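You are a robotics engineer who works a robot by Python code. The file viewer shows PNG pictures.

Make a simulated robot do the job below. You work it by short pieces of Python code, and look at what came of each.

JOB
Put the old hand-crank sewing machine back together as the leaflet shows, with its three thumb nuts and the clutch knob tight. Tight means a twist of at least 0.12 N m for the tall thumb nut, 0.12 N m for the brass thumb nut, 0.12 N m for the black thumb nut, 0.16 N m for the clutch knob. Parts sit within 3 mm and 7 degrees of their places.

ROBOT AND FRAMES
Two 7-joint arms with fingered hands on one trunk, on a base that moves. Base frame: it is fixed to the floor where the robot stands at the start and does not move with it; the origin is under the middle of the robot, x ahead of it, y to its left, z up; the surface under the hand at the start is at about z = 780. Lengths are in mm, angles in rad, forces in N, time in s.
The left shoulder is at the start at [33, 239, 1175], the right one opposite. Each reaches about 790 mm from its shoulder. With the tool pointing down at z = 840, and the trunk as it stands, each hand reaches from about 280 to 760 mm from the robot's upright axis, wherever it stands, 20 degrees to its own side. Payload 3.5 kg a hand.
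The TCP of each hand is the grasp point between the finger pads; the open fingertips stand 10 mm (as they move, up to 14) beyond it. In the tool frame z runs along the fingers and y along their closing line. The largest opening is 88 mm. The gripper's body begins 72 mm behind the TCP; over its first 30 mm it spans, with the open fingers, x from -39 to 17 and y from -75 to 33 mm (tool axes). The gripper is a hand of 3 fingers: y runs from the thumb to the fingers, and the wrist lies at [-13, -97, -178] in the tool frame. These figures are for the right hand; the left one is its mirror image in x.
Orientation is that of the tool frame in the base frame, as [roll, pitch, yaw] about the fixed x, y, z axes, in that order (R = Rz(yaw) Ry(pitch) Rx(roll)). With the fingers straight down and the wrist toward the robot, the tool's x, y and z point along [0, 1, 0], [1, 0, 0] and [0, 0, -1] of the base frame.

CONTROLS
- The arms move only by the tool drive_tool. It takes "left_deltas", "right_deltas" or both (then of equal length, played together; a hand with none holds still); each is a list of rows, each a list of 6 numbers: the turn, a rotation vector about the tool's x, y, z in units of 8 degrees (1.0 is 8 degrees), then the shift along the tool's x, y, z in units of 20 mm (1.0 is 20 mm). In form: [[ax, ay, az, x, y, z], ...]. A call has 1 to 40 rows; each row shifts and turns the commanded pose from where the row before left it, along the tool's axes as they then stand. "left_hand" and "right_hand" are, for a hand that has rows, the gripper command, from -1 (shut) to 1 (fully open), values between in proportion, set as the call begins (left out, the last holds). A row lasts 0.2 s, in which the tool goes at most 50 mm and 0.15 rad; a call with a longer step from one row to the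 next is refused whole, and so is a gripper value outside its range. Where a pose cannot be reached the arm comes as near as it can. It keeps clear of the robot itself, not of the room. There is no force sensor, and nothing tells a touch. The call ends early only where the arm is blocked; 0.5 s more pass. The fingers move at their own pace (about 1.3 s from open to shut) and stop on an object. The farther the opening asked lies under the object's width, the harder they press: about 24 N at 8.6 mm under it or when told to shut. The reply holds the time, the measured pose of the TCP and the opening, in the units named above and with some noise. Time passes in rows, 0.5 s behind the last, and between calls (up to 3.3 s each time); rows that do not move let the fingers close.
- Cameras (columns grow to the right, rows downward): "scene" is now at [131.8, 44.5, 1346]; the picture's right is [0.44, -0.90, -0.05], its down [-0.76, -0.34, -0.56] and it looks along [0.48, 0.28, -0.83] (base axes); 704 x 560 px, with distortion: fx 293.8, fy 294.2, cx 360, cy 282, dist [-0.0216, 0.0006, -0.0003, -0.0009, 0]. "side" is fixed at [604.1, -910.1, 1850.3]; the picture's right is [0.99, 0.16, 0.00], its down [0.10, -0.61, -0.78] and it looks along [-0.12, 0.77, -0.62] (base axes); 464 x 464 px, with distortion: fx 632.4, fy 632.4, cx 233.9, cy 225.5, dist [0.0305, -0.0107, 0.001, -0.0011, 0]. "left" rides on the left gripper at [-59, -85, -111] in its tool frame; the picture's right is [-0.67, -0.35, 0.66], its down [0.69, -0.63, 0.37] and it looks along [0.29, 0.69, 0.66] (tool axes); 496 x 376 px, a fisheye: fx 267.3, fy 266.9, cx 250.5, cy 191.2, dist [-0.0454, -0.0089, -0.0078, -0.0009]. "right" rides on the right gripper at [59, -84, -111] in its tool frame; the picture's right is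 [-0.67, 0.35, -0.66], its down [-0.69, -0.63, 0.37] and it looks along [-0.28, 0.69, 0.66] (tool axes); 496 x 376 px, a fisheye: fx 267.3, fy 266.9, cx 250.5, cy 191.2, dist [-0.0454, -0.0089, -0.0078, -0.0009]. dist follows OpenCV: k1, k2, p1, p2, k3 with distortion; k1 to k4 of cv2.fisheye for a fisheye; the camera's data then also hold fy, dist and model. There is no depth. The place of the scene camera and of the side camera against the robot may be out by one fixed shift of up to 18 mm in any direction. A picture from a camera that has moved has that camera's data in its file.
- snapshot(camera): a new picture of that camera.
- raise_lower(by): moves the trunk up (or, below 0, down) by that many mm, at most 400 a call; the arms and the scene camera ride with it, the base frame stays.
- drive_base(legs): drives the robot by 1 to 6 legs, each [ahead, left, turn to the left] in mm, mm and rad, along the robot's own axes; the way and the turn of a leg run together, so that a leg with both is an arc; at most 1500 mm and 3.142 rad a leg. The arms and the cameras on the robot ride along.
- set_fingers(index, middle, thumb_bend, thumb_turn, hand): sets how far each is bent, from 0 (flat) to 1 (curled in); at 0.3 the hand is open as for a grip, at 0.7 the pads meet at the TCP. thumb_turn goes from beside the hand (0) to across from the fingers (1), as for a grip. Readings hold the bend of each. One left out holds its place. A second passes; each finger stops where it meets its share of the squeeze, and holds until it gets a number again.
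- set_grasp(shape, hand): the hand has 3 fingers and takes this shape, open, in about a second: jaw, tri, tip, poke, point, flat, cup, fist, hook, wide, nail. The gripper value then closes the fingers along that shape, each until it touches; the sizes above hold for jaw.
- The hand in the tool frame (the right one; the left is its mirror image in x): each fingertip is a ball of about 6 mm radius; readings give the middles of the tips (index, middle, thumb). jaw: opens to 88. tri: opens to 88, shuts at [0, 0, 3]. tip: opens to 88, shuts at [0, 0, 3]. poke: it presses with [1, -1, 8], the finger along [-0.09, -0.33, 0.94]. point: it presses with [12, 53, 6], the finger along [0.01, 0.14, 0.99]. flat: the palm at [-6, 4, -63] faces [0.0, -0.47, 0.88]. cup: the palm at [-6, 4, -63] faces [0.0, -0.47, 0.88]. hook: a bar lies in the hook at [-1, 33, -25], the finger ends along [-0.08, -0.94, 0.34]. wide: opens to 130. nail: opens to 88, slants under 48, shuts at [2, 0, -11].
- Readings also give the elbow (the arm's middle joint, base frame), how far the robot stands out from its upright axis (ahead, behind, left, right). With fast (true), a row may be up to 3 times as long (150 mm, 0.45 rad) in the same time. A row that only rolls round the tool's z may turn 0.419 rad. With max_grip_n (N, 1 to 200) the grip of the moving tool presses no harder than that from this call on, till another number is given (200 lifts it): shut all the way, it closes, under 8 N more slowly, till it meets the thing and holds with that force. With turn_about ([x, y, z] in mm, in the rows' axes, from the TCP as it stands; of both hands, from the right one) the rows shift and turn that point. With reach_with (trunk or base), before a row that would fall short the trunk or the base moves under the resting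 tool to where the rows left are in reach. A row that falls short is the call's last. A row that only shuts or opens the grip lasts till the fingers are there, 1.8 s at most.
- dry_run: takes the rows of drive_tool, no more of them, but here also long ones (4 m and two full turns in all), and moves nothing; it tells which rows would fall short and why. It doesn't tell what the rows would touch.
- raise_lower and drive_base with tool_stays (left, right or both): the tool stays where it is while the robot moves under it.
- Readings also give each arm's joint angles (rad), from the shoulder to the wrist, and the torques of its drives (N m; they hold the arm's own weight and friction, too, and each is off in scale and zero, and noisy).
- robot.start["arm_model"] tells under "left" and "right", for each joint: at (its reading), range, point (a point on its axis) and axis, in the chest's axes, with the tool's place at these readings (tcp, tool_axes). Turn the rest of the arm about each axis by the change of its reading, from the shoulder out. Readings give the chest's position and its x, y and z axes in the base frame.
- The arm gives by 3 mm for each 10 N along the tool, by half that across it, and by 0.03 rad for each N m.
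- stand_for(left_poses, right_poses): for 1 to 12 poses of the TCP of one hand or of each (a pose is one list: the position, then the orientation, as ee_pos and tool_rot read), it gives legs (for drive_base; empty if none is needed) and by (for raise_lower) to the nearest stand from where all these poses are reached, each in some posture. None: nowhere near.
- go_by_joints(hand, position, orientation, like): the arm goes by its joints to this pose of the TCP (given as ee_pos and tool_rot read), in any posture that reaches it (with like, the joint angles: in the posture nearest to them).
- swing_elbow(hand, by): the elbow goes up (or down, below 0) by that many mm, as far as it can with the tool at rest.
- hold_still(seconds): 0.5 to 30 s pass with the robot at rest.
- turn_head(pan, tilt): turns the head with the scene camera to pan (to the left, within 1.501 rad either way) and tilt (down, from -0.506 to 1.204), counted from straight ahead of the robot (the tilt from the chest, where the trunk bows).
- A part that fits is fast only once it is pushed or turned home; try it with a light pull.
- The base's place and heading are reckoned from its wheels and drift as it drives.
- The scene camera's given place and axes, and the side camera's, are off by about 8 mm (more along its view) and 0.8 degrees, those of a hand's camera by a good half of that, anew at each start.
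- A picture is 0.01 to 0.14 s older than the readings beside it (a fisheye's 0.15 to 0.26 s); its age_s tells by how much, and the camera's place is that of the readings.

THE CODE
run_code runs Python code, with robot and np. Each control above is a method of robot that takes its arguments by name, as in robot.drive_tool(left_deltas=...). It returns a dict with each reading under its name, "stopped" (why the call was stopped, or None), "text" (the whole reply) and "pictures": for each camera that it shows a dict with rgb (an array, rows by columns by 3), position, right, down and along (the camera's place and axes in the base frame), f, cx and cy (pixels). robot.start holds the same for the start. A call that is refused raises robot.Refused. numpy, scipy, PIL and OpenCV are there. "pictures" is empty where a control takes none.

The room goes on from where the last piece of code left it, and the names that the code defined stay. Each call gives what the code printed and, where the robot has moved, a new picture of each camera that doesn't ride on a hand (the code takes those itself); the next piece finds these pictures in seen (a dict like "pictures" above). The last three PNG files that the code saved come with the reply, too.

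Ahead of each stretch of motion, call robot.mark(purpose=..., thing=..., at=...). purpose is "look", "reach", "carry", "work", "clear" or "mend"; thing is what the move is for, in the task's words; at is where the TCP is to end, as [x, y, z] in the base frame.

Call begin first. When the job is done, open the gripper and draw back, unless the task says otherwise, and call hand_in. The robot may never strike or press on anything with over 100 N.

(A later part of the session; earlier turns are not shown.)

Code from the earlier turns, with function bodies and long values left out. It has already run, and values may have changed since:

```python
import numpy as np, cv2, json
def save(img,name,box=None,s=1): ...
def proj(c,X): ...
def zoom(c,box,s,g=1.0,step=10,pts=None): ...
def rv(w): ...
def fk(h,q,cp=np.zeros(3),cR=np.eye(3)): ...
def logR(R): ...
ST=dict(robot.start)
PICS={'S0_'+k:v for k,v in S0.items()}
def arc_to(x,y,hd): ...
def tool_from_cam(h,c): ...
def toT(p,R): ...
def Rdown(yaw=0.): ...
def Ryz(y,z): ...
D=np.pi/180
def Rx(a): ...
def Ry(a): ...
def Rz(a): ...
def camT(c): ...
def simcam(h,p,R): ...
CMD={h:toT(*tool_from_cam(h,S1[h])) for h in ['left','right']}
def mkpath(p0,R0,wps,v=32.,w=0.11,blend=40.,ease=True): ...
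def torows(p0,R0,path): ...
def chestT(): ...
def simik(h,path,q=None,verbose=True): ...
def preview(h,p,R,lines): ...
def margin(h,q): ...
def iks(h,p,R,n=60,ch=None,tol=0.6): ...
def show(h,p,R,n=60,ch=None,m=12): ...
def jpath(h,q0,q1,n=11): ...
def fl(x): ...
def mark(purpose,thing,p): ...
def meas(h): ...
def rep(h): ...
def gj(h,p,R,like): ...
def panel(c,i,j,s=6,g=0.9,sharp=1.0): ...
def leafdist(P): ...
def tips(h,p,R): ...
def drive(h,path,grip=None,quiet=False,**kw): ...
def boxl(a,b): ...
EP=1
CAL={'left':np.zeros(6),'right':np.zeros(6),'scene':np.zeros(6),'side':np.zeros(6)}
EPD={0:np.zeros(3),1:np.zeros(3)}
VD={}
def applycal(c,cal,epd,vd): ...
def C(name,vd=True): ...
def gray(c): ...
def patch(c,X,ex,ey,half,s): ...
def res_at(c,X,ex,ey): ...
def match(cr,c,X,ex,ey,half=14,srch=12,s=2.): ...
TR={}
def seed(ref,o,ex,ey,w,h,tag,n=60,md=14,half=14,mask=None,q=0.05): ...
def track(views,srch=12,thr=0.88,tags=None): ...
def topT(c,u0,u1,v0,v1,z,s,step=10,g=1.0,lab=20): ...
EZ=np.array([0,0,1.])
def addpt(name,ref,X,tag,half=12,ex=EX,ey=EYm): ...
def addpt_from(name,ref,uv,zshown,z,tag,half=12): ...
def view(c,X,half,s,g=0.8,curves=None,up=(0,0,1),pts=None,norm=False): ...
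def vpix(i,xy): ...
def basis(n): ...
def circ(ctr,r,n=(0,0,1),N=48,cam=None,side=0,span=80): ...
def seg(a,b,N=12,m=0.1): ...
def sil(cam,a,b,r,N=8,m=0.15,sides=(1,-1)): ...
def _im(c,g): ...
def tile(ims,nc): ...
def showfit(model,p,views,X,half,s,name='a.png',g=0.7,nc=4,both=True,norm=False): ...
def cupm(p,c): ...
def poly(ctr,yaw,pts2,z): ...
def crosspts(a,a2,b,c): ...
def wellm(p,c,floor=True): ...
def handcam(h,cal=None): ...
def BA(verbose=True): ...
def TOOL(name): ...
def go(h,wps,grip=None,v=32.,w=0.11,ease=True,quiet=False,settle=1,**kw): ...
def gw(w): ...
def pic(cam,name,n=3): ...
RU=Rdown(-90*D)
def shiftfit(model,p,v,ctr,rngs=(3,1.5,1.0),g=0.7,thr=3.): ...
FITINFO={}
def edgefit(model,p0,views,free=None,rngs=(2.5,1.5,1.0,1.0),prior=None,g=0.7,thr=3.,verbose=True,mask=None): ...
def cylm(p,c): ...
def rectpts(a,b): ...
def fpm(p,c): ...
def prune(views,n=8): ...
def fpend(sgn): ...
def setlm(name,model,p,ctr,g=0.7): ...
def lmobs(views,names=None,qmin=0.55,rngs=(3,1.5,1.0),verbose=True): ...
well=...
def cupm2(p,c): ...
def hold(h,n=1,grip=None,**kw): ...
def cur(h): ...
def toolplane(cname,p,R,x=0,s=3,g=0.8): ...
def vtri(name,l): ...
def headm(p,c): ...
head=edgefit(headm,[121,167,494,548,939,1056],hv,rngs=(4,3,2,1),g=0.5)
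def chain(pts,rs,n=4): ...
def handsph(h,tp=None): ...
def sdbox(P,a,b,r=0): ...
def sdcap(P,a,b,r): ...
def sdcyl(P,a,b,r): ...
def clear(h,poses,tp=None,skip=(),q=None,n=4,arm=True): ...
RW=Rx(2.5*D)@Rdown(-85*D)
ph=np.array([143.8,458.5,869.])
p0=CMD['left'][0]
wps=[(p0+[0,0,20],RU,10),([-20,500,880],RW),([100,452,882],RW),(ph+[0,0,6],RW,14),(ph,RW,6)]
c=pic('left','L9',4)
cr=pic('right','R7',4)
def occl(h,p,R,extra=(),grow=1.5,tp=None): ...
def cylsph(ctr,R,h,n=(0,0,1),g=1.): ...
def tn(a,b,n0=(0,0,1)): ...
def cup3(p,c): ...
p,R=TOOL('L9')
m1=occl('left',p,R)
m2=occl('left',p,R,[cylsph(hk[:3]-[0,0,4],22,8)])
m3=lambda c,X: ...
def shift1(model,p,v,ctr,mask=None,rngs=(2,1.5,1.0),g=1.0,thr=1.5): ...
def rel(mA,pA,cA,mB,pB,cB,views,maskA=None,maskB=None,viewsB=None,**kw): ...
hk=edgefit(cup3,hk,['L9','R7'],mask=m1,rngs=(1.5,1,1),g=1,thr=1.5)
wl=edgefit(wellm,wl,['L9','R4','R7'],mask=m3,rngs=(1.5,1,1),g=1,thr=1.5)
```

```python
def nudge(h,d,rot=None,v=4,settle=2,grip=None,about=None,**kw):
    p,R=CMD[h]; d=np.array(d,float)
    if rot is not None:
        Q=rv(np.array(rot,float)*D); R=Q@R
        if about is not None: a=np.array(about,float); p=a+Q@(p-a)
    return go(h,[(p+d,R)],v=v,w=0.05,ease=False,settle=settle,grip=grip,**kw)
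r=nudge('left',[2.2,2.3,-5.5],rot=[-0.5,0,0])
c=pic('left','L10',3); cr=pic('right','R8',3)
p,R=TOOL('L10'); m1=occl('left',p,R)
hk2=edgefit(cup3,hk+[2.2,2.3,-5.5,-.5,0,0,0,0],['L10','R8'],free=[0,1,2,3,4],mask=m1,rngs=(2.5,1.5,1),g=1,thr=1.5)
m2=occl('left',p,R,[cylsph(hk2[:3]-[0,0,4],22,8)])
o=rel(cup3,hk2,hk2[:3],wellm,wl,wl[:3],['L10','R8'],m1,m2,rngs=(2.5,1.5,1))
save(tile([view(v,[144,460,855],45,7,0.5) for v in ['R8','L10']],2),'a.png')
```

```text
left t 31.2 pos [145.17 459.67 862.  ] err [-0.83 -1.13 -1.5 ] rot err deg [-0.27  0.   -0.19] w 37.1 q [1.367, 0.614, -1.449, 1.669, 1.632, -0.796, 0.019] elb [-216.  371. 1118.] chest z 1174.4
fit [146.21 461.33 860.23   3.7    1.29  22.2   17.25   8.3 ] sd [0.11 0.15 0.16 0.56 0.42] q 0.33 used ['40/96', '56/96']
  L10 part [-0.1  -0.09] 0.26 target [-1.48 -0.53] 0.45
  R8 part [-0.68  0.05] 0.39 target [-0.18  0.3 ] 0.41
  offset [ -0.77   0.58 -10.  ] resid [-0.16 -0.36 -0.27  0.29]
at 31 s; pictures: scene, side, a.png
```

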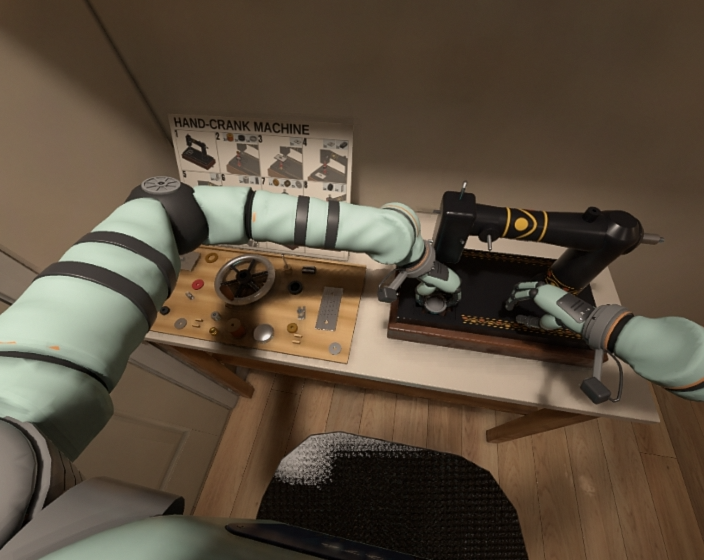

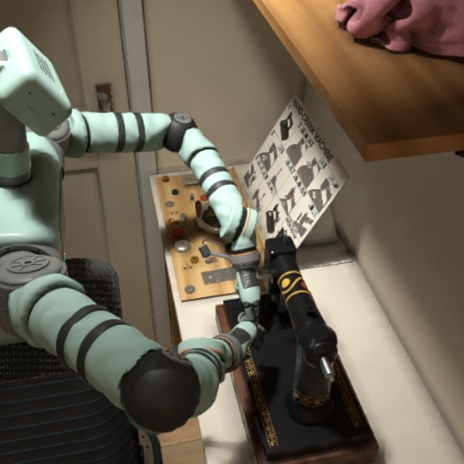

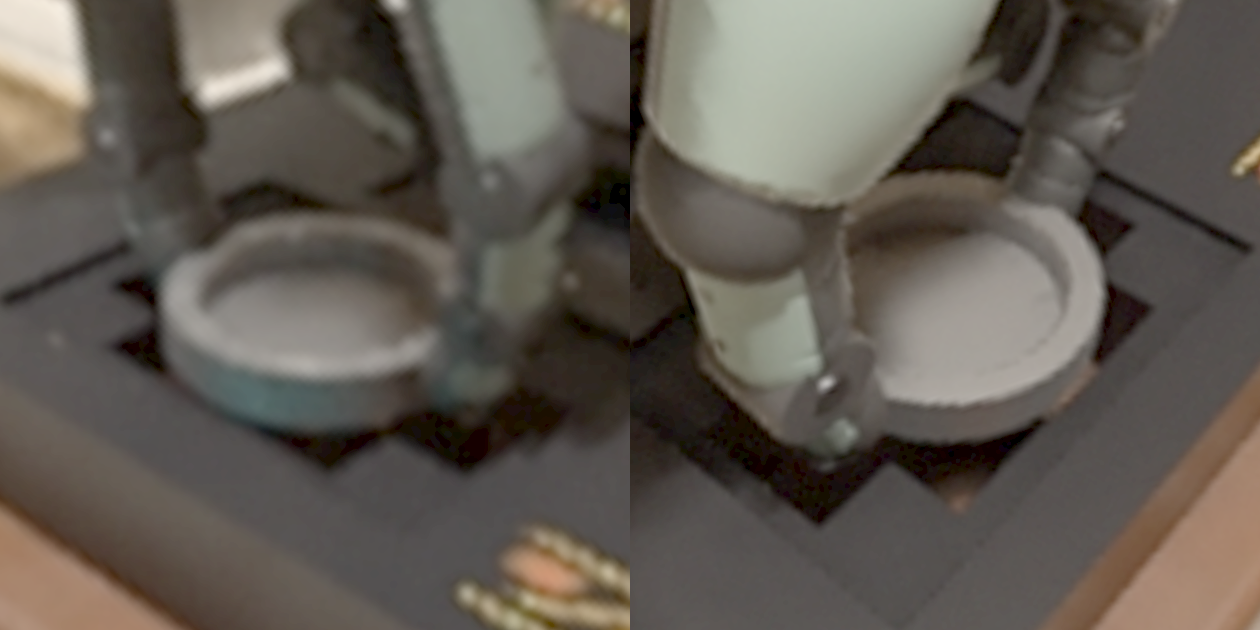

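```python
def samepose(name,ref):
    for k in ['position','right','down','along']: PICS[name][k]=PICS[ref][k].copy()
    VD[name]=VD.get(ref,np.zeros(6)).copy()
for v in ['R5','R6','R7','R8']: samepose(v,'R4')
def loc(v,model,p,mask=None,sig=1.0,rngs=(2.5,1.5,1),g=1.0,thr=1.5):
    c=C(v); m=lambda q,cc:[x+q for x in model(p,cc)]
    q=edgefit(m,[0,0,0],[c],rngs=rngs,g=g,thr=thr,verbose=False,prior=[sig]*3,mask=mask)
    VD[v]=VD.get(v,np.zeros(6))-np.r_[0,0,0,q]; print('loc',v,-q,'q %.2f'%FITINFO['q'])
p,R=TOOL('L9'); m1=occl('left',p,R); m2=occl('left',p,R,[cylsph(hk[:3]-[0,0,4],22,8)])
m3=lambda c,X: m2(c,X) if c['st']['clock']>27 else np.ones(len(X))
wl=edgefit(wellm,wl,['L9','R4','R7'],mask=m3,rngs=(1.5,1,1),g=1,thr=1.5)
loc('L9',wellm,wl,m2); p,R=TOOL('L9'); print(p-PICS['L9']['cmd'][0])
hk=edgefit(cup3,hk,['L9','R7'],mask=m1,rngs=(1.5,1,1),g=1,thr=1.5); print('in tool',R.T@(hk[:3]-p),'offset',wl[:3]-hk[:3])
p,R=TOOL('L10'); m1=occl('left',p,R); m2=occl('left',p,R,[cylsph(hk2[:3]-[0,0,4],22,8)])
loc('L10',wellm,wl,m2); p,R=TOOL('L10'); print(p-PICS['L10']['cmd'][0])
hk2=edgefit(cup3,hk+[2.2,2.3,-5.5,-.5,0,0,0,0],['L10','R8'],free=[0,1,2,3,4],mask=m1,rngs=(1.5,1,1),g=1,thr=1.5);  print('in tool',R.T@(hk2[:3]-p),'offset',wl[:3]-hk2[:3])
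save(tile([view(v,[144,460,855],45,7,0.5,curves=[x[mm(C(v),x)>0] for x in md(pp,C(v))]) for md,pp,mm in((cup3,hk2,m1),(wellm,wl,m2)) for v in ['R8','L10']],2),'a.png')
```

```text
fit [145.54 460.37 851.09   0.28  22.67  36.12  10.73 831.09] sd [0.14 0.16 0.14 0.24 0.11 0.23 0.16 0.3 ] q 0.53 used ['30/64', '75/75', '35/75']
loc L9 [ 0.29  0.24 -0.79] q 0.44
[-0.28 -0.71 -2.64]
fit [142.97 457.91 866.77   1.35   0.75  22.08  17.36   8.2 ] sd [0.1  0.23 0.14 0.51 0.34 0.2  0.22 0.2 ] q 0.54 used ['50/96', '77/96']
in tool [ 0.18 -0.54 -0.4 ] offset [  2.58   2.46 -15.68]
loc L10 [ 0.83 -1.22 -0.63] q 0.44
[ 0.25 -1.13 -3.02]
fit [145.77 459.78 860.79   0.58   0.58  22.08  17.36   8.2 ] sd [0.1  0.12 0.11 0.31 0.32] q 0.55 used ['50/96', '77/96']
in tool [ 0.16 -0.47 -0.3 ] offset [-0.23  0.59 -9.71]
at 31 s; pictures: a.png
```

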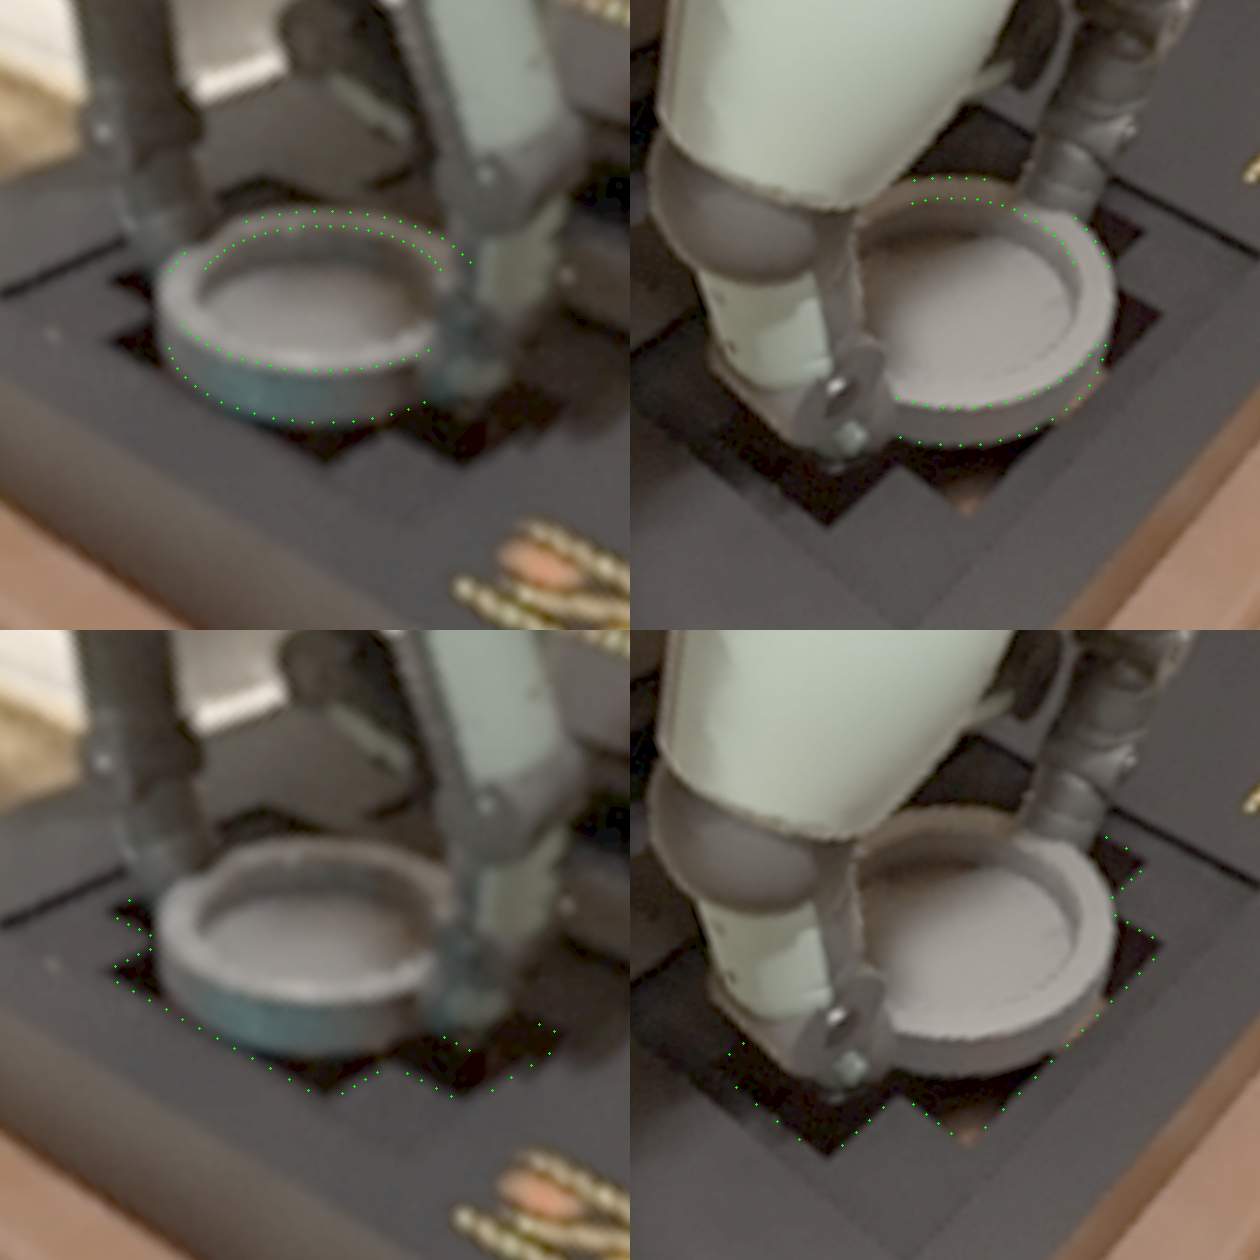

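```python
mark('carry','shuttle hook cup',[145.5,461,846])
p,R=CMD['left']
r=go('left',[(p+[-0.1,0.6,-1],R,2),(p+[-0.1,0.6,-10],R,3)],ease=False,settle=1)
print(ST['left_joint torques'],ST['left_fingertips'])
c=pic('left','L11',3); cr=pic('right','R9',3); samepose('R9','R4')
p,R=TOOL('L11'); print(p-CMD['left'][0])
save(tile([view(v,[144,460,855],45,7,0.5) for v in ['R9','L11']],2),'a.png')
```

```text
left t 32.5 pos [145.24 459.86 852.3 ] err [-0.66 -1.54 -1.2 ] rot err deg [-0.27  0.   -0.19] w 37.1 q [1.349, 0.606, -1.452, 1.651, 1.621, -0.784, 0.002] elb [-214.  366. 1111.] chest z 1174.4
[13.49, 3.28, 6.68, 1.67, 0.15, 0.26, 0.05] [[0.7, 25.3, 3.3], [6.7, -1.5, -48.8], [-1.2, -26.6, 2.1]]
[-0.63 -0.89 -1.64]
at 33 s; pictures: scene, side, a.png
```

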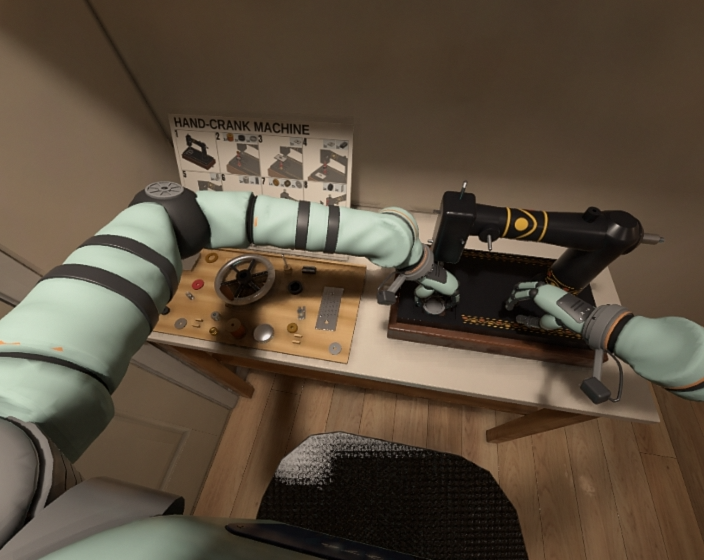

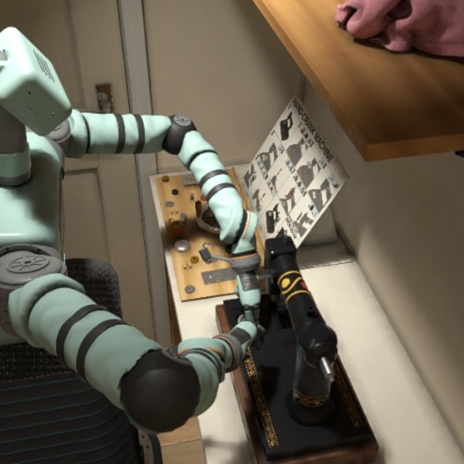

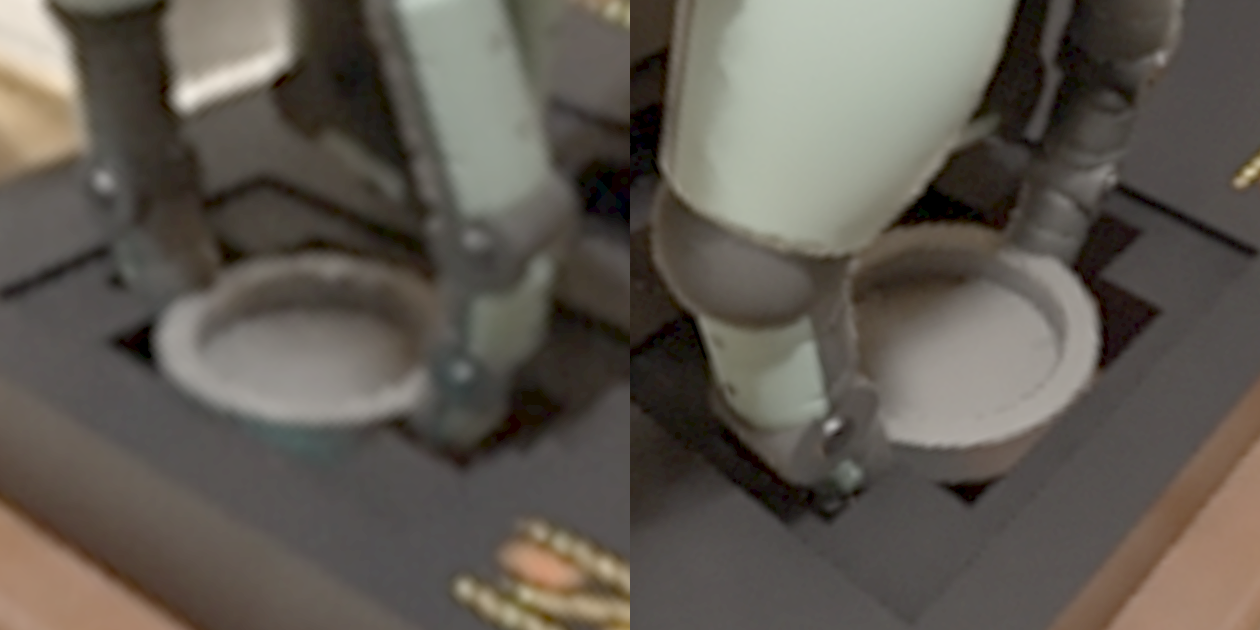

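```python
TSIG=np.array([0.5,0.6,0.35,0.25,0.05,0.06,0.04])
def tau(h): return np.array(ST[h+'_joint torques'])
def force(h,t0,t1=None,at=None):
    cp,cR=chestT(); p,R,pts,axs=fk(h,ST[h+'_joint angles'],cp,cR)
    if at is not None: p=p+R@np.array(at,float)
    J=np.cross(axs,p-pts)/1000; dt=(tau(h) if t1 is None else t1)-t0
    return -np.linalg.lstsq(J/TSIG[:,None],dt/TSIG,rcond=None)[0]   # force of the room on the hand
t0=tau('left')
for i in range(4):
    r=nudge('left',[0,0,-2.7],v=3,settle=0,quiet=True)
    F=force('left',t0); print('z',CMD['left'][0][2],'err',cur('left')[0]-CMD['left'][0],'F',F,ST['left_fingertips'][0],ST['left_fingertips'][2])
    if F[2]>3: break
c=pic('left','L12',3); cr=pic('right','R10',3); samepose('R10','R4')
save(tile([view(v,[144,460,850],45,7,0.5) for v in ['R10','L12']],2),'a.png')
```

```text
z 850.7999999999997 err [ 0.11 -1.53 -0.54] F [-0.39  0.22  0.59] [0.7, 25.3, 3.3] [-1.2, -26.6, 2.1]
z 848.0999999999999 err [-0.5   0.73  0.13] F [-0.61 -0.06  0.57] [0.7, 25.3, 3.3] [-1.2, -26.6, 2.1]
z 845.3999999999997 err [-0.17  0.01 -0.34] F [-1.2  -0.55  4.03] [0.7, 25.3, 3.3] [-0.9, -25.1, 2.3]
at 34 s; pictures: scene, side, a.png
```

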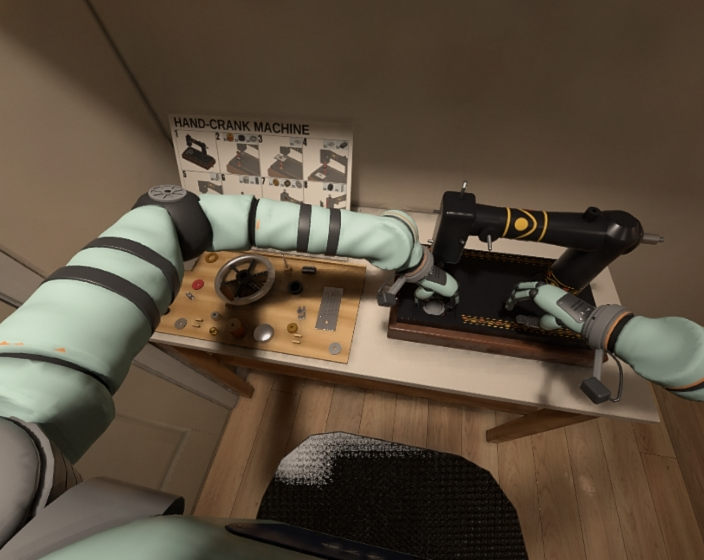

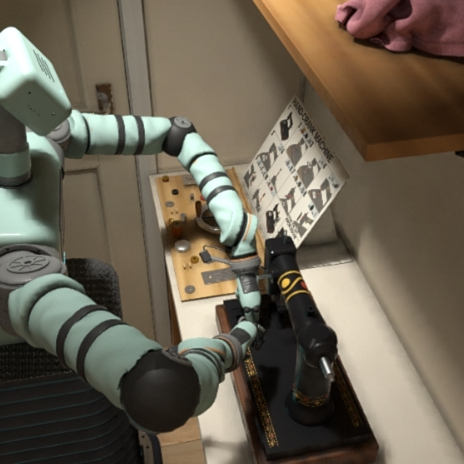

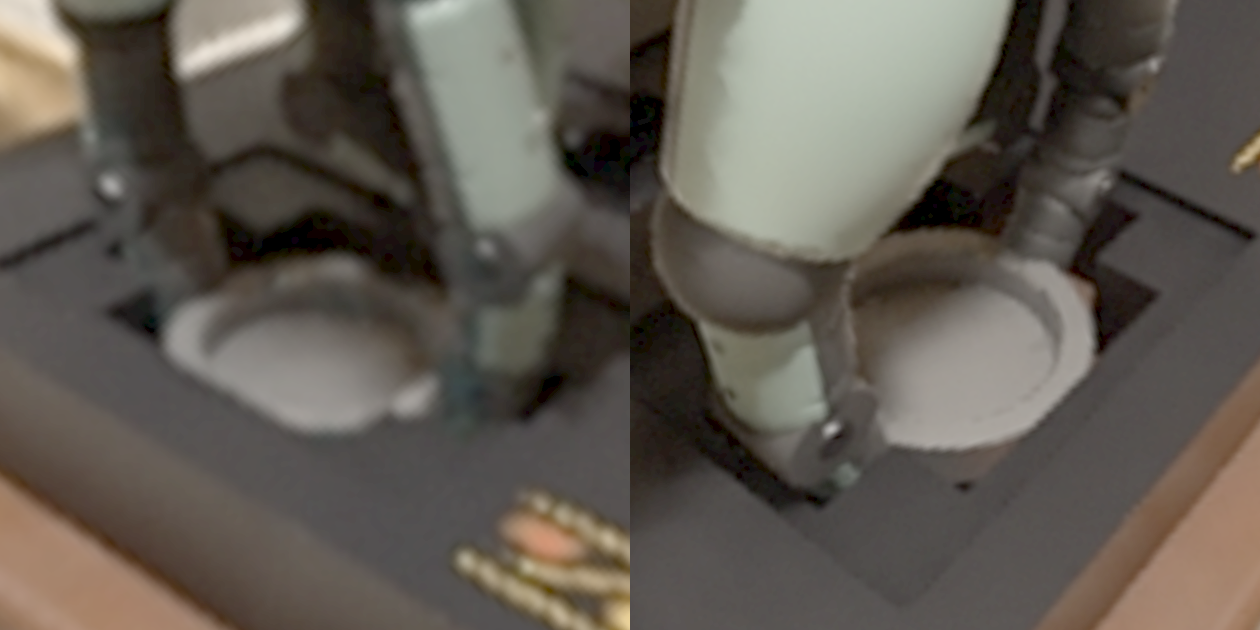

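```python
mark('clear','shuttle hook cup',[145.5,461,880])
r=go('left',[(CMD['left'][0]+[0,0,1.0],None)],grip=gw(47),v=1,ease=False,settle=2)
print(force('left',t0),ST['left_fingertips'])
c=pic('left','L13',2); cr=pic('right','R11',2); samepose('R11','R4')
save(tile([view(v,[144,460,850],45,7,0.5) for v in ['R11','L13']],2),'a.png')
```

```text
left t 35.0 pos [144.73 461.34 845.8 ] err [-1.17 -0.06 -0.6 ] rot err deg [-0.15 -0.1  -0.19] w 40.5 q [1.337, 0.6, -1.454, 1.641, 1.613, -0.777, -0.009] elb [-217.  368. 1106.] chest z 1174.5
[1.06 1.23 3.17] [[-0.2, 26.3, 3.9], [6.7, -1.5, -48.8], [-1.1, -25.9, 2.1]]
at 35 s; pictures: scene, side, a.png
```

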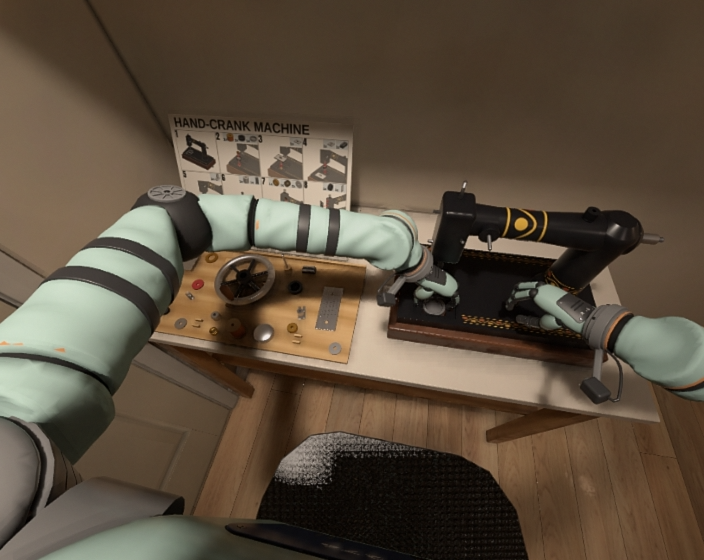

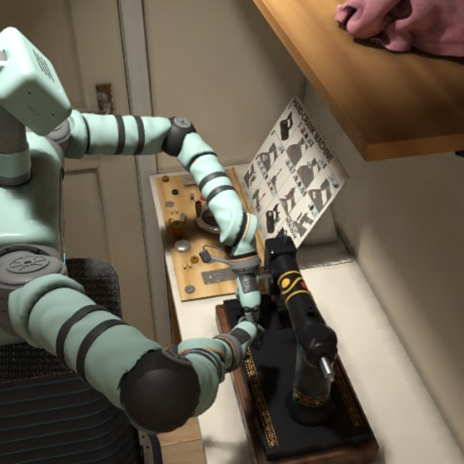

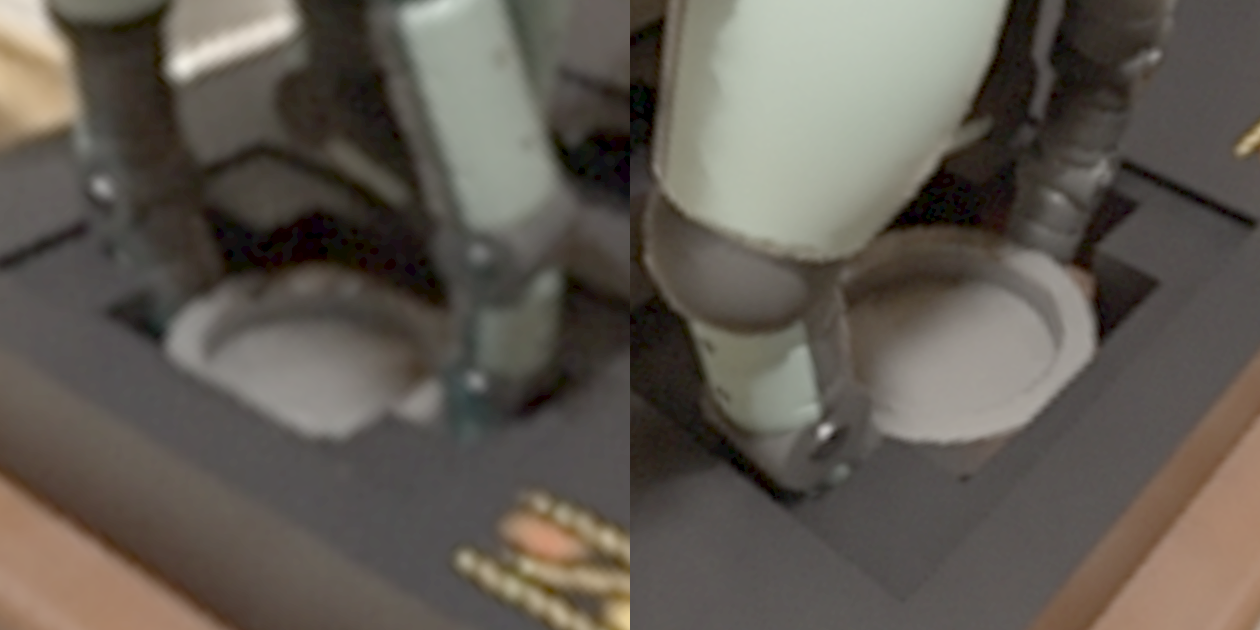

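```python
p,R=CMD['left']
r=go('left',[(p+[0,0,5],R,1.5),(p+[0,0,22],R,8)],ease=False,settle=1)
print(force('left',t0),ST['left_fingertips'])
c=pic('left','L14',3); cr=pic('right','R12',3); samepose('R12','R4')
p,R=TOOL('L14'); m1=occl('left',p,R); loc('L14',wellm,wl,m1)
save(tile([view(v,[144,460,848],45,7,0.5) for v in ['R12','L14']],2),'a.png')
```

```text
left t 37.3 pos [144.83 460.76 866.6 ] err [-1.07 -0.64 -1.8 ] rot err deg [-0.23  0.12 -0.07] w 45.5 q [1.386, 0.625, -1.457, 1.674, 1.651, -0.789, 0.014] elb [-218.  369. 1124.] chest z 1174.2
[-0.46 -0.02  1.14] [[-0.3, 30.0, 2.9], [6.9, -3.6, -39.9], [-0.5, -29.4, 2.6]]
loc L14 [ 0.92  0.52 -0.87] q 0.42
at 37 s; pictures: scene, side, a.png
```

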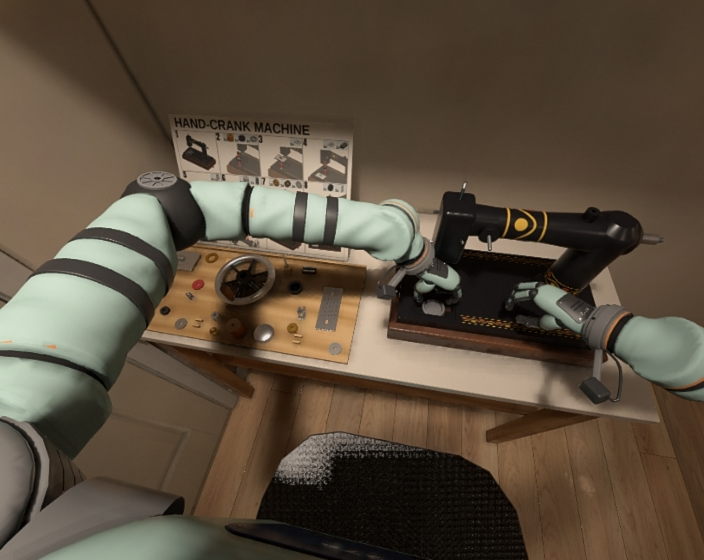

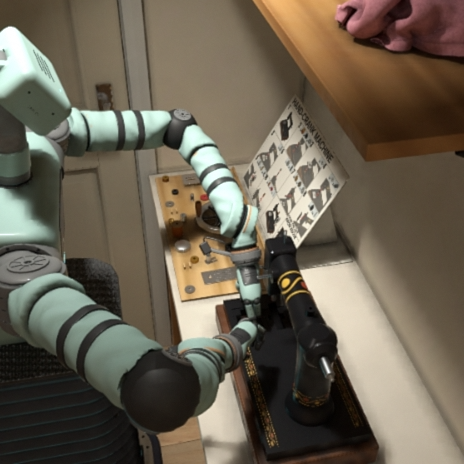

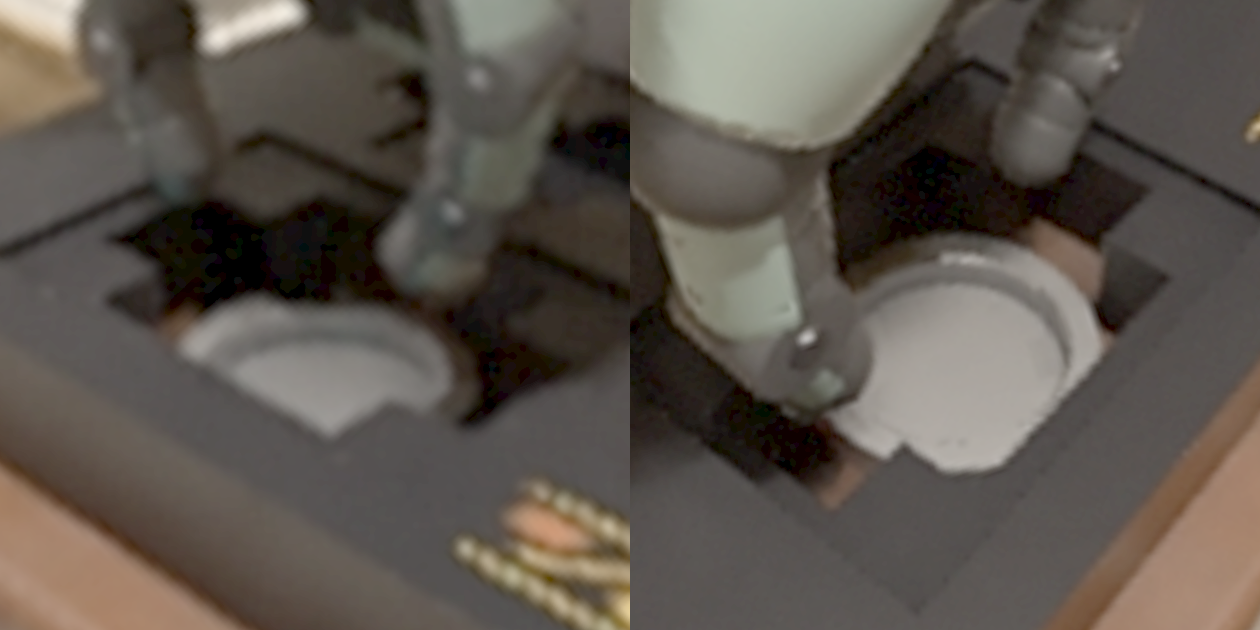

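```python
from matplotlib.path import Path as MPath
```

```text
Traceback (most recent call last):
  File "code52", line 2, in <module>
    from matplotlib.path import Path as MPath
ModuleNotFoundError: No module named 'matplotlib'
at 37 s; pictures: none, as the robot has not moved
```

```python
def inwell(c,X,shr=0.8):
    o=c['position']; t=(wl[2]-o[2])/(X[:,2]-o[2]); Q=o+(X-o)*t[:,None]; q=abs((Q-wl[:3])@Rz(wl[3]*D))
    return (((q[:,0]<wl[4]-shr)&(q[:,1]<wl[4]-shr))|((q[:,0]<wl[5]-shr)&(q[:,1]<wl[6]-shr))|(X[:,2]>wl[2])).astype(float)
def cuptop(p,c):
    u,v,z,a,b,R,r=p[:7]; n=Rx(a*D)@Ry(b*D)@EZ; T_=np.array([u,v,z]); return [circ(T_,R,n),circ(T_,r,n,cam=c,side=-1,span=85)]
hk3=edgefit(cuptop,[145.5,460.4,840,0,0,22.08,17.36],['L14','R12'],free=[0,1,2,3,4],mask=lambda c,X:m1(c,X)*inwell(c,X),rngs=(2.5,1.5,1),g=1,thr=1.5)
save(tile([view(v,[144,460,848],45,6,0.5,curves=[x[(m1(C(v),x)*inwell(C(v),x))>0] for x in cuptop(hk3,C(v))]) for v in ['R12','L14']],2),'a.png')
def nrm(im,lo=1,hi=85):
    a,b=np.percentile(im,[lo,hi]); return np.clip((im-a)/(b-a),0,1)
def topN(v,u0,u1,v0,v1,z,s,hi=70):
    c=dict(C(v)); c['rgb']=(np.clip(c['rgb']/float(hi),0,1)**0.7*255).astype(np.uint8); return topT(c,u0,u1,v0,v1,z,s,step=5,lab=10)
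save(np.hstack([topN(v,95,195,425,560,853,6,40) for v in ['L14','R4']]),'b.png')
```

```text
fit [145.79 460.   839.75  -0.16   0.3   22.08  17.36] sd [0.19 0.29 0.17 1.18 0.66] q 0.33 used ['34/72', '35/72']
at 37 s; pictures: a.png, b.png
```

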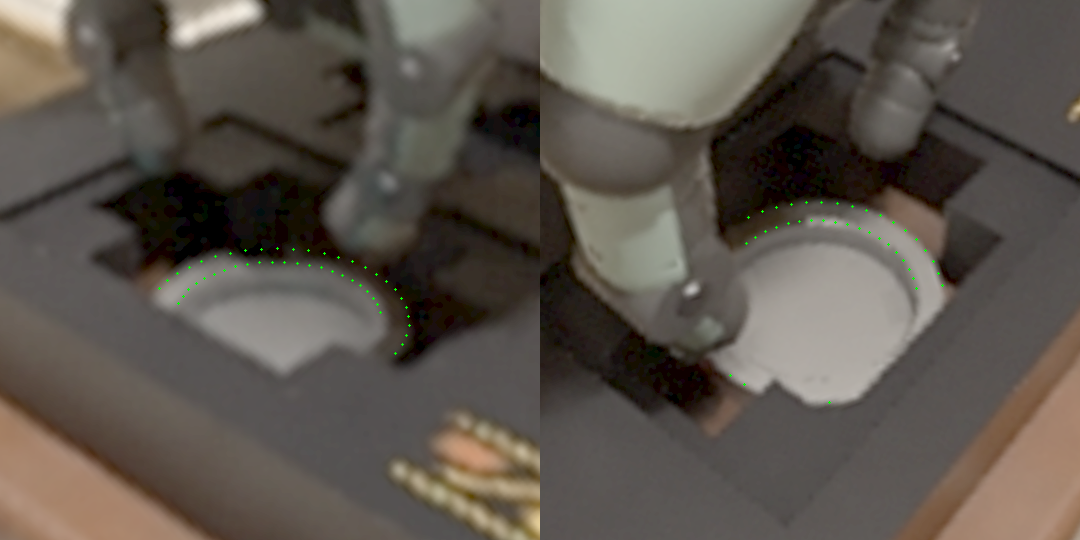

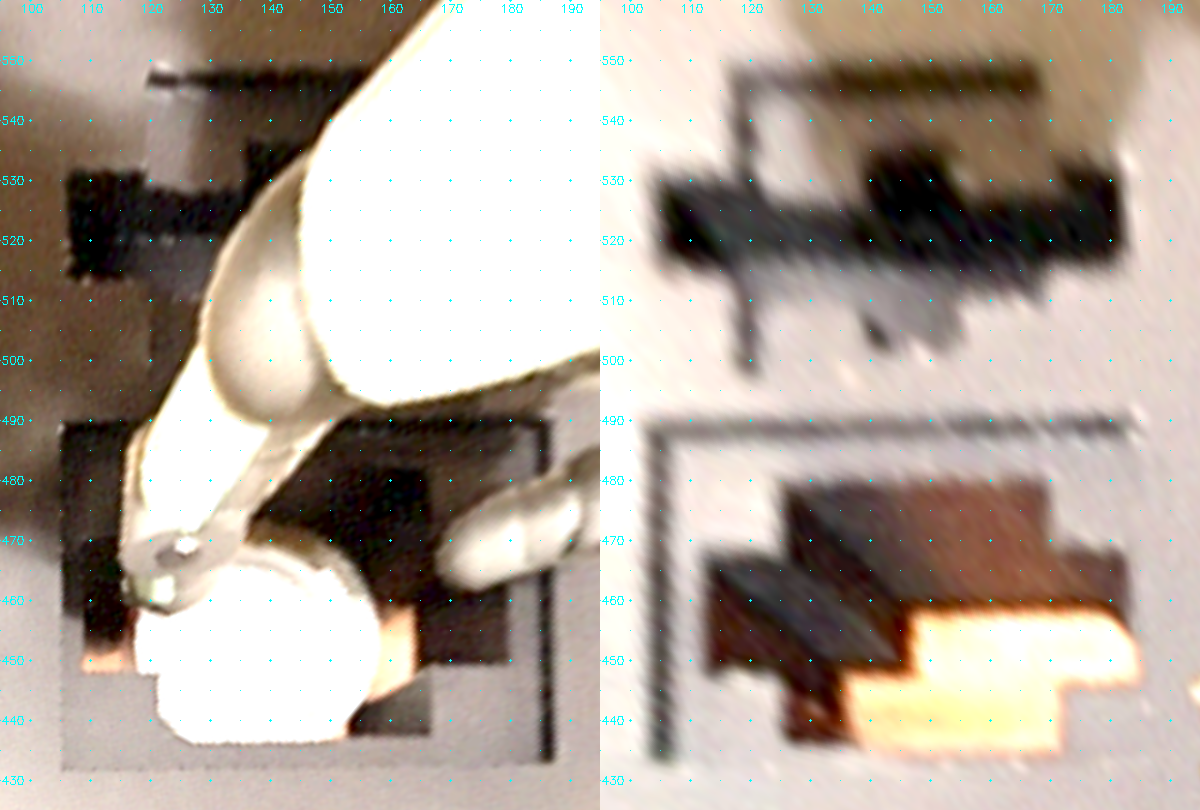

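```python
def RUt(yaw=-90,tilt=0): return Rz((yaw+90)*D)@Rx(tilt*D)@Rdown(-90*D)
RW=RUt(-85,4)
case=edgefit(cylm,[-162.5,485,798,16.3,788.5],['L5','L6','L7','S1_right','S1_left','S2_scene','R4'],rngs=(2,1,1),g=1)
pg=np.array([case[0],case[1],822.])
p0=CMD['left'][0]
wps=[(p0+[-8,-6,14],None,14),([20,455,890],RW),(pg+[15,0,35],RW),(pg,RW,14)]
clear('left',mkpath(*CMD['left'],wps)+[(pg-[0,0,22],RW)],skip=['tray','table'])
mark('reach','bobbin case',pg-[0,0,22])
r=go('left',wps,grip=gw(42))
c=pic('left','L15',3); cr=pic('right','R13',2); samepose('R13','R4')
print(ST['left_fingertips'])
save(zoom(c,(0,0,496,376),2.2,0.8,0),'a.png')
```

```text
fit [-162.1   485.06  797.89   16.51  789.43] sd [0.09 0.09 0.3  0.08 0.25] q 0.69 used ['38/48', '39/48', '19/48', '48/48', '48/48', '48/48', '46/48']
clear: [('head', (2.4, 'palm', 0)), ('bed', (8.8, 'index', 0)), ('wheel', (10.0, 'thumb', 16)), ('nbar', (21.6, 'palm', 0))] | IK fail [] q end [ 0.94  1.18 -1.25  1.55  2.29 -0.88 -1.11] mg 0.56
left t 41.8 pos [-162.66  486.44  821.3 ] err [-0.56  1.38 -0.7 ] rot err deg [-0.1  -0.04 -0.02] w 42.6 q [0.949, 1.227, -1.218, 1.613, 2.274, -0.908, -1.037] elb [-387.  244. 1120.] chest z 1174.4
[[0.2, 27.0, 3.2], [6.9, -3.6, -39.9], [-0.1, -27.4, 1.8]]
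at 42 s; pictures: scene, side, a.png
```

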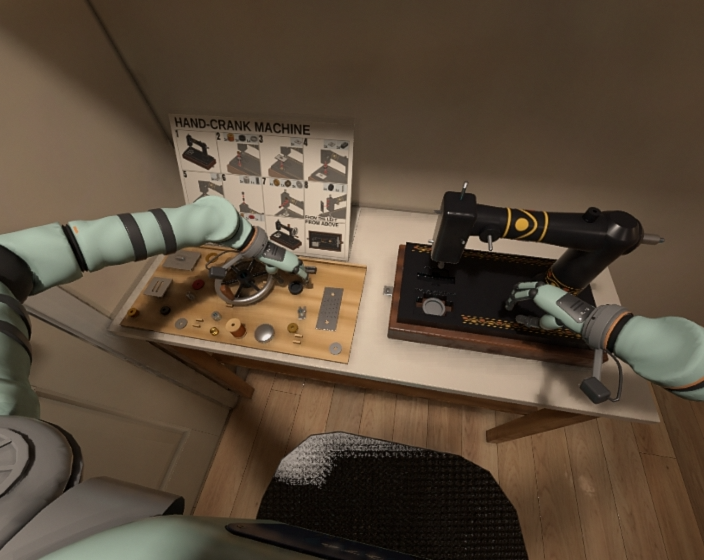

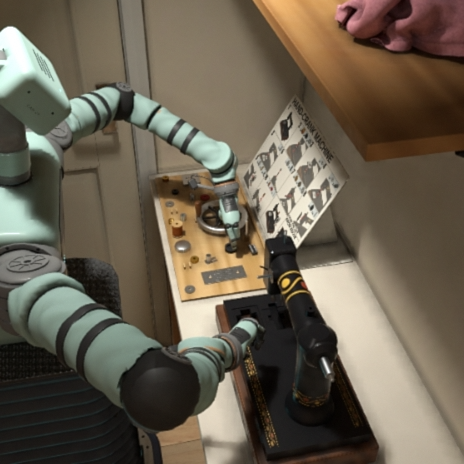

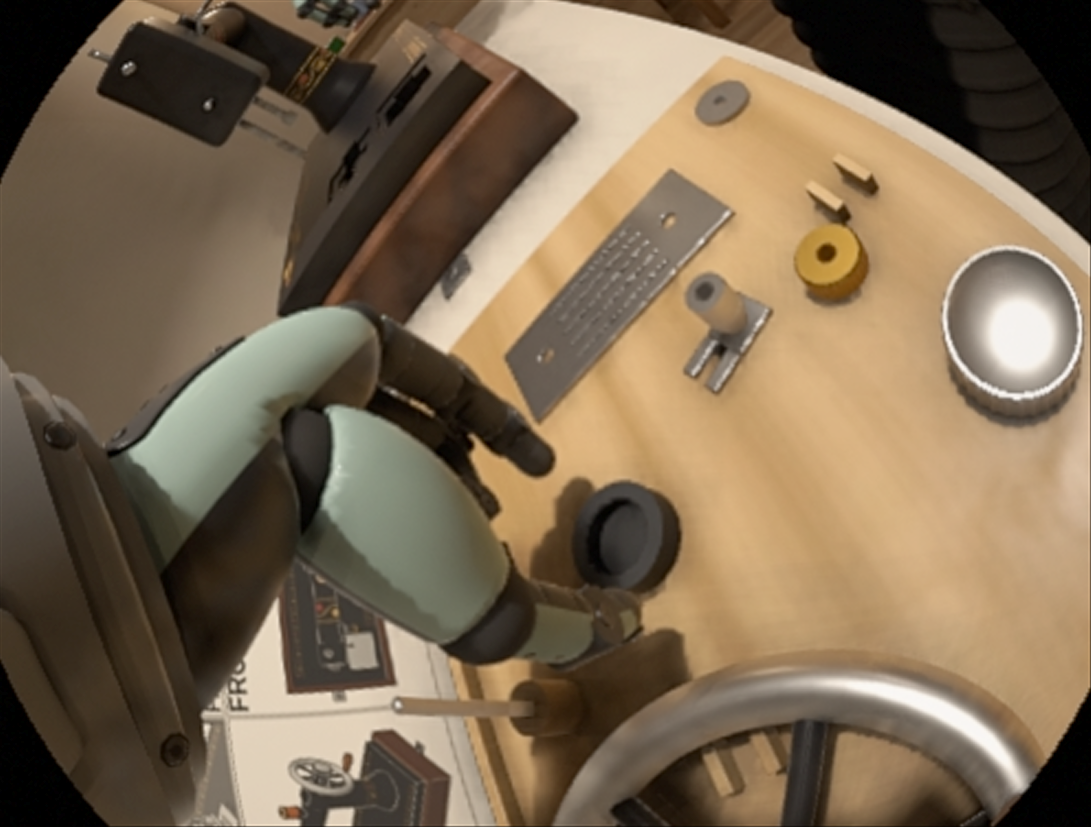

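```python
def shiftfit(model,p,v,ctr,rngs=(3,1.5,1.0),g=1.0,thr=2.):
    c=C(v) if isinstance(v,str) else v; a,b,_=basis(np.array(ctr)-c['position'])
    P=proj(c,np.vstack(model(p,c))); h,w=c['rgb'].shape[:2]
    if P.min()<6 or P[:,0].max()>w-7 or P[:,1].max()>h-7 or (c['model']=='fisheye' and np.hypot(P[:,0]-c['cx'],P[:,1]-c['cy']).max()>262) or (np.array(ctr)-c['position'])@c['along']<10: return None
    m=lambda q,cc:[x+q[0]*a+q[1]*b for x in model(p,cc)]
    mk=occl(c['cam'],*TOOL(v),tp=c['st'][c['cam']+'_fingertips']) if (c['cam'] in CMD and 'st' in c) else None
    if mk is not None and mk(c,np.vstack(model(p,c))).mean()<0.6: return None
    q=edgefit(m,[0,0],[c],rngs=rngs,g=1.0,thr=thr,verbose=False,prior=[20,20],mask=mk)
    return proj(c,np.array(ctr)+q[0]*a+q[1]*b)[0],q,FITINFO['q']
def localize(v,leaf=True,names=None):
    if leaf: track([v],srch=6); prune([v],6)
    lmobs([v],names,qmin=0.5); return BA([v])
for v in ['R5','R6','R7','R8','R9','R10','R11','R12','R13']: PICS[v]['same']='R4'
def C(name,vd=True):
    c=PICS[name]; return applycal(c,CAL[c['cam']],EPD[c.get('ep',EP)],VD.get(c.get('same',name),np.zeros(6)) if vd else np.zeros(6))
def samepose(name,ref):
    for k in ['position','right','down','along']: PICS[name][k]=PICS[ref][k].copy()
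    PICS[name]['same']=ref
fp=edgefit(fpm,[-71.66,448.83,789.56,2.87,21.77,52.88,35.17,-35.16,3.63],['L5','L6','L7','S1_right','S1_left','R4'],rngs=(2,1,1),g=1)
for sg,nm in((1,'fpA'),(-1,'fpB')): setlm(nm,fpend(sg),fp,poly(fp[:2],fp[3]*D,[(0,sg*40)],fp[2])[0]); TR.pop('lm_'+nm)
disc1=edgefit(cylm,[-38.5,359.5,790,13,788.5],['L6','L7','S1_right','S2_scene','R4'],rngs=(2,1,1),g=1); setlm('disc1',cylm,disc1,disc1[:3]); TR.pop('lm_disc1')
setlm('case',cylm,case,case[:3]-[0,0,5]); TR.pop('lm_case')
setlm('well',wellm,wl,wl[:3]); TR.pop('lm_well')
setlm('head',headm,head,[145,520,970])
lmobs(['S0_scene','S0_left','S0_right','S1_scene','S1_left','S1_right','S2_scene','L5','L6','L7','R4'],qmin=0.5,verbose=False)
lmobs(['L14'],['well'],qmin=0.35)
res,ks=localize('L15')
p,R=TOOL('L15'); print('tool',p,'-cmd',p-CMD['left'][0],logR(R@CMD['left'][1].T)/D)
m1=occl('left',p,R)
cs_=edgefit(cylm,case,['L15','L6','L5','R4'],rngs=(2,1,1),g=1,mask=lambda c,X:m1(c,X) if c['st']['clock']>40 else np.ones(len(X)))
showfit(cylm,cs_,['L15','R13'],cs_[:3],30,7,'a.png')
```

```text
fit [-71.96 448.7  789.82   3.22  22.02  52.78  35.18 -35.09   3.64] sd [0.09 0.06 0.15 0.11 0.07 0.07 0.15 0.15 0.07] q 0.62 used ['65/80', '72/80', '66/80', '80/80', '80/80', '68/80']
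fit [-38.72 359.18 790.28  13.21 788.04] sd [0.1  0.11 0.18 0.11 0.17] q 0.96 used ['48/48', '48/48', '48/48', '48/48', '48/48']
well {'L14': ([-0.0, 0.0], 0.41)}
fpA {'L15': ([-1.9, -0.5], 0.52)}
fpB {'L15': ([-0.8, -1.4], 0.88)}
disc1 {'L15': ([-1.3, -1.2], 1.0)}
case {}
well {'L15': ([-0.6, -1.4], 0.77)}
head {'L15': ([-1.6, -0.8], 1.0)}
map shift [ 0.12  0.08 -0.1 ]
left rot deg [-0.06  0.35  0.01] t [-0.4   0.38 -1.15] sd [0.08 0.06 0.06] [0.33 0.38 0.48]
right rot deg [-0.54 -0.25 -0.13] t [-4.16 -7.42  1.22] sd [0.1  0.1  0.07] [0.41 0.47 0.69]
scene rot deg [-0.08  0.07  0.92] t [-11.67  -9.05 -13.86] sd [0.15 0.15 0.13] [1.19 1.2  0.96]
{0: (array([-1.09, -0.6 ]), np.float64(0.12))} tip res [[-0.4, -1.7], [1.6, 2.1], [0.5, -0.0], [-1.9, -0.4]]
  L15 13 med res 0.19 vd [-0.    0.03 -0.05] [-0.44 -0.31 -0.37]
tool [-163.23  485.38  820.34] -cmd [-1.13  0.32 -1.66] [-0.16  0.04 -0.05]
fit [-161.53  485.27  798.24   16.6   789.35] sd [0.08 0.09 0.25 0.08 0.22] q 0.55 used ['38/48', '40/48', '27/48', '43/48']
at 42 s; pictures: a.png
```

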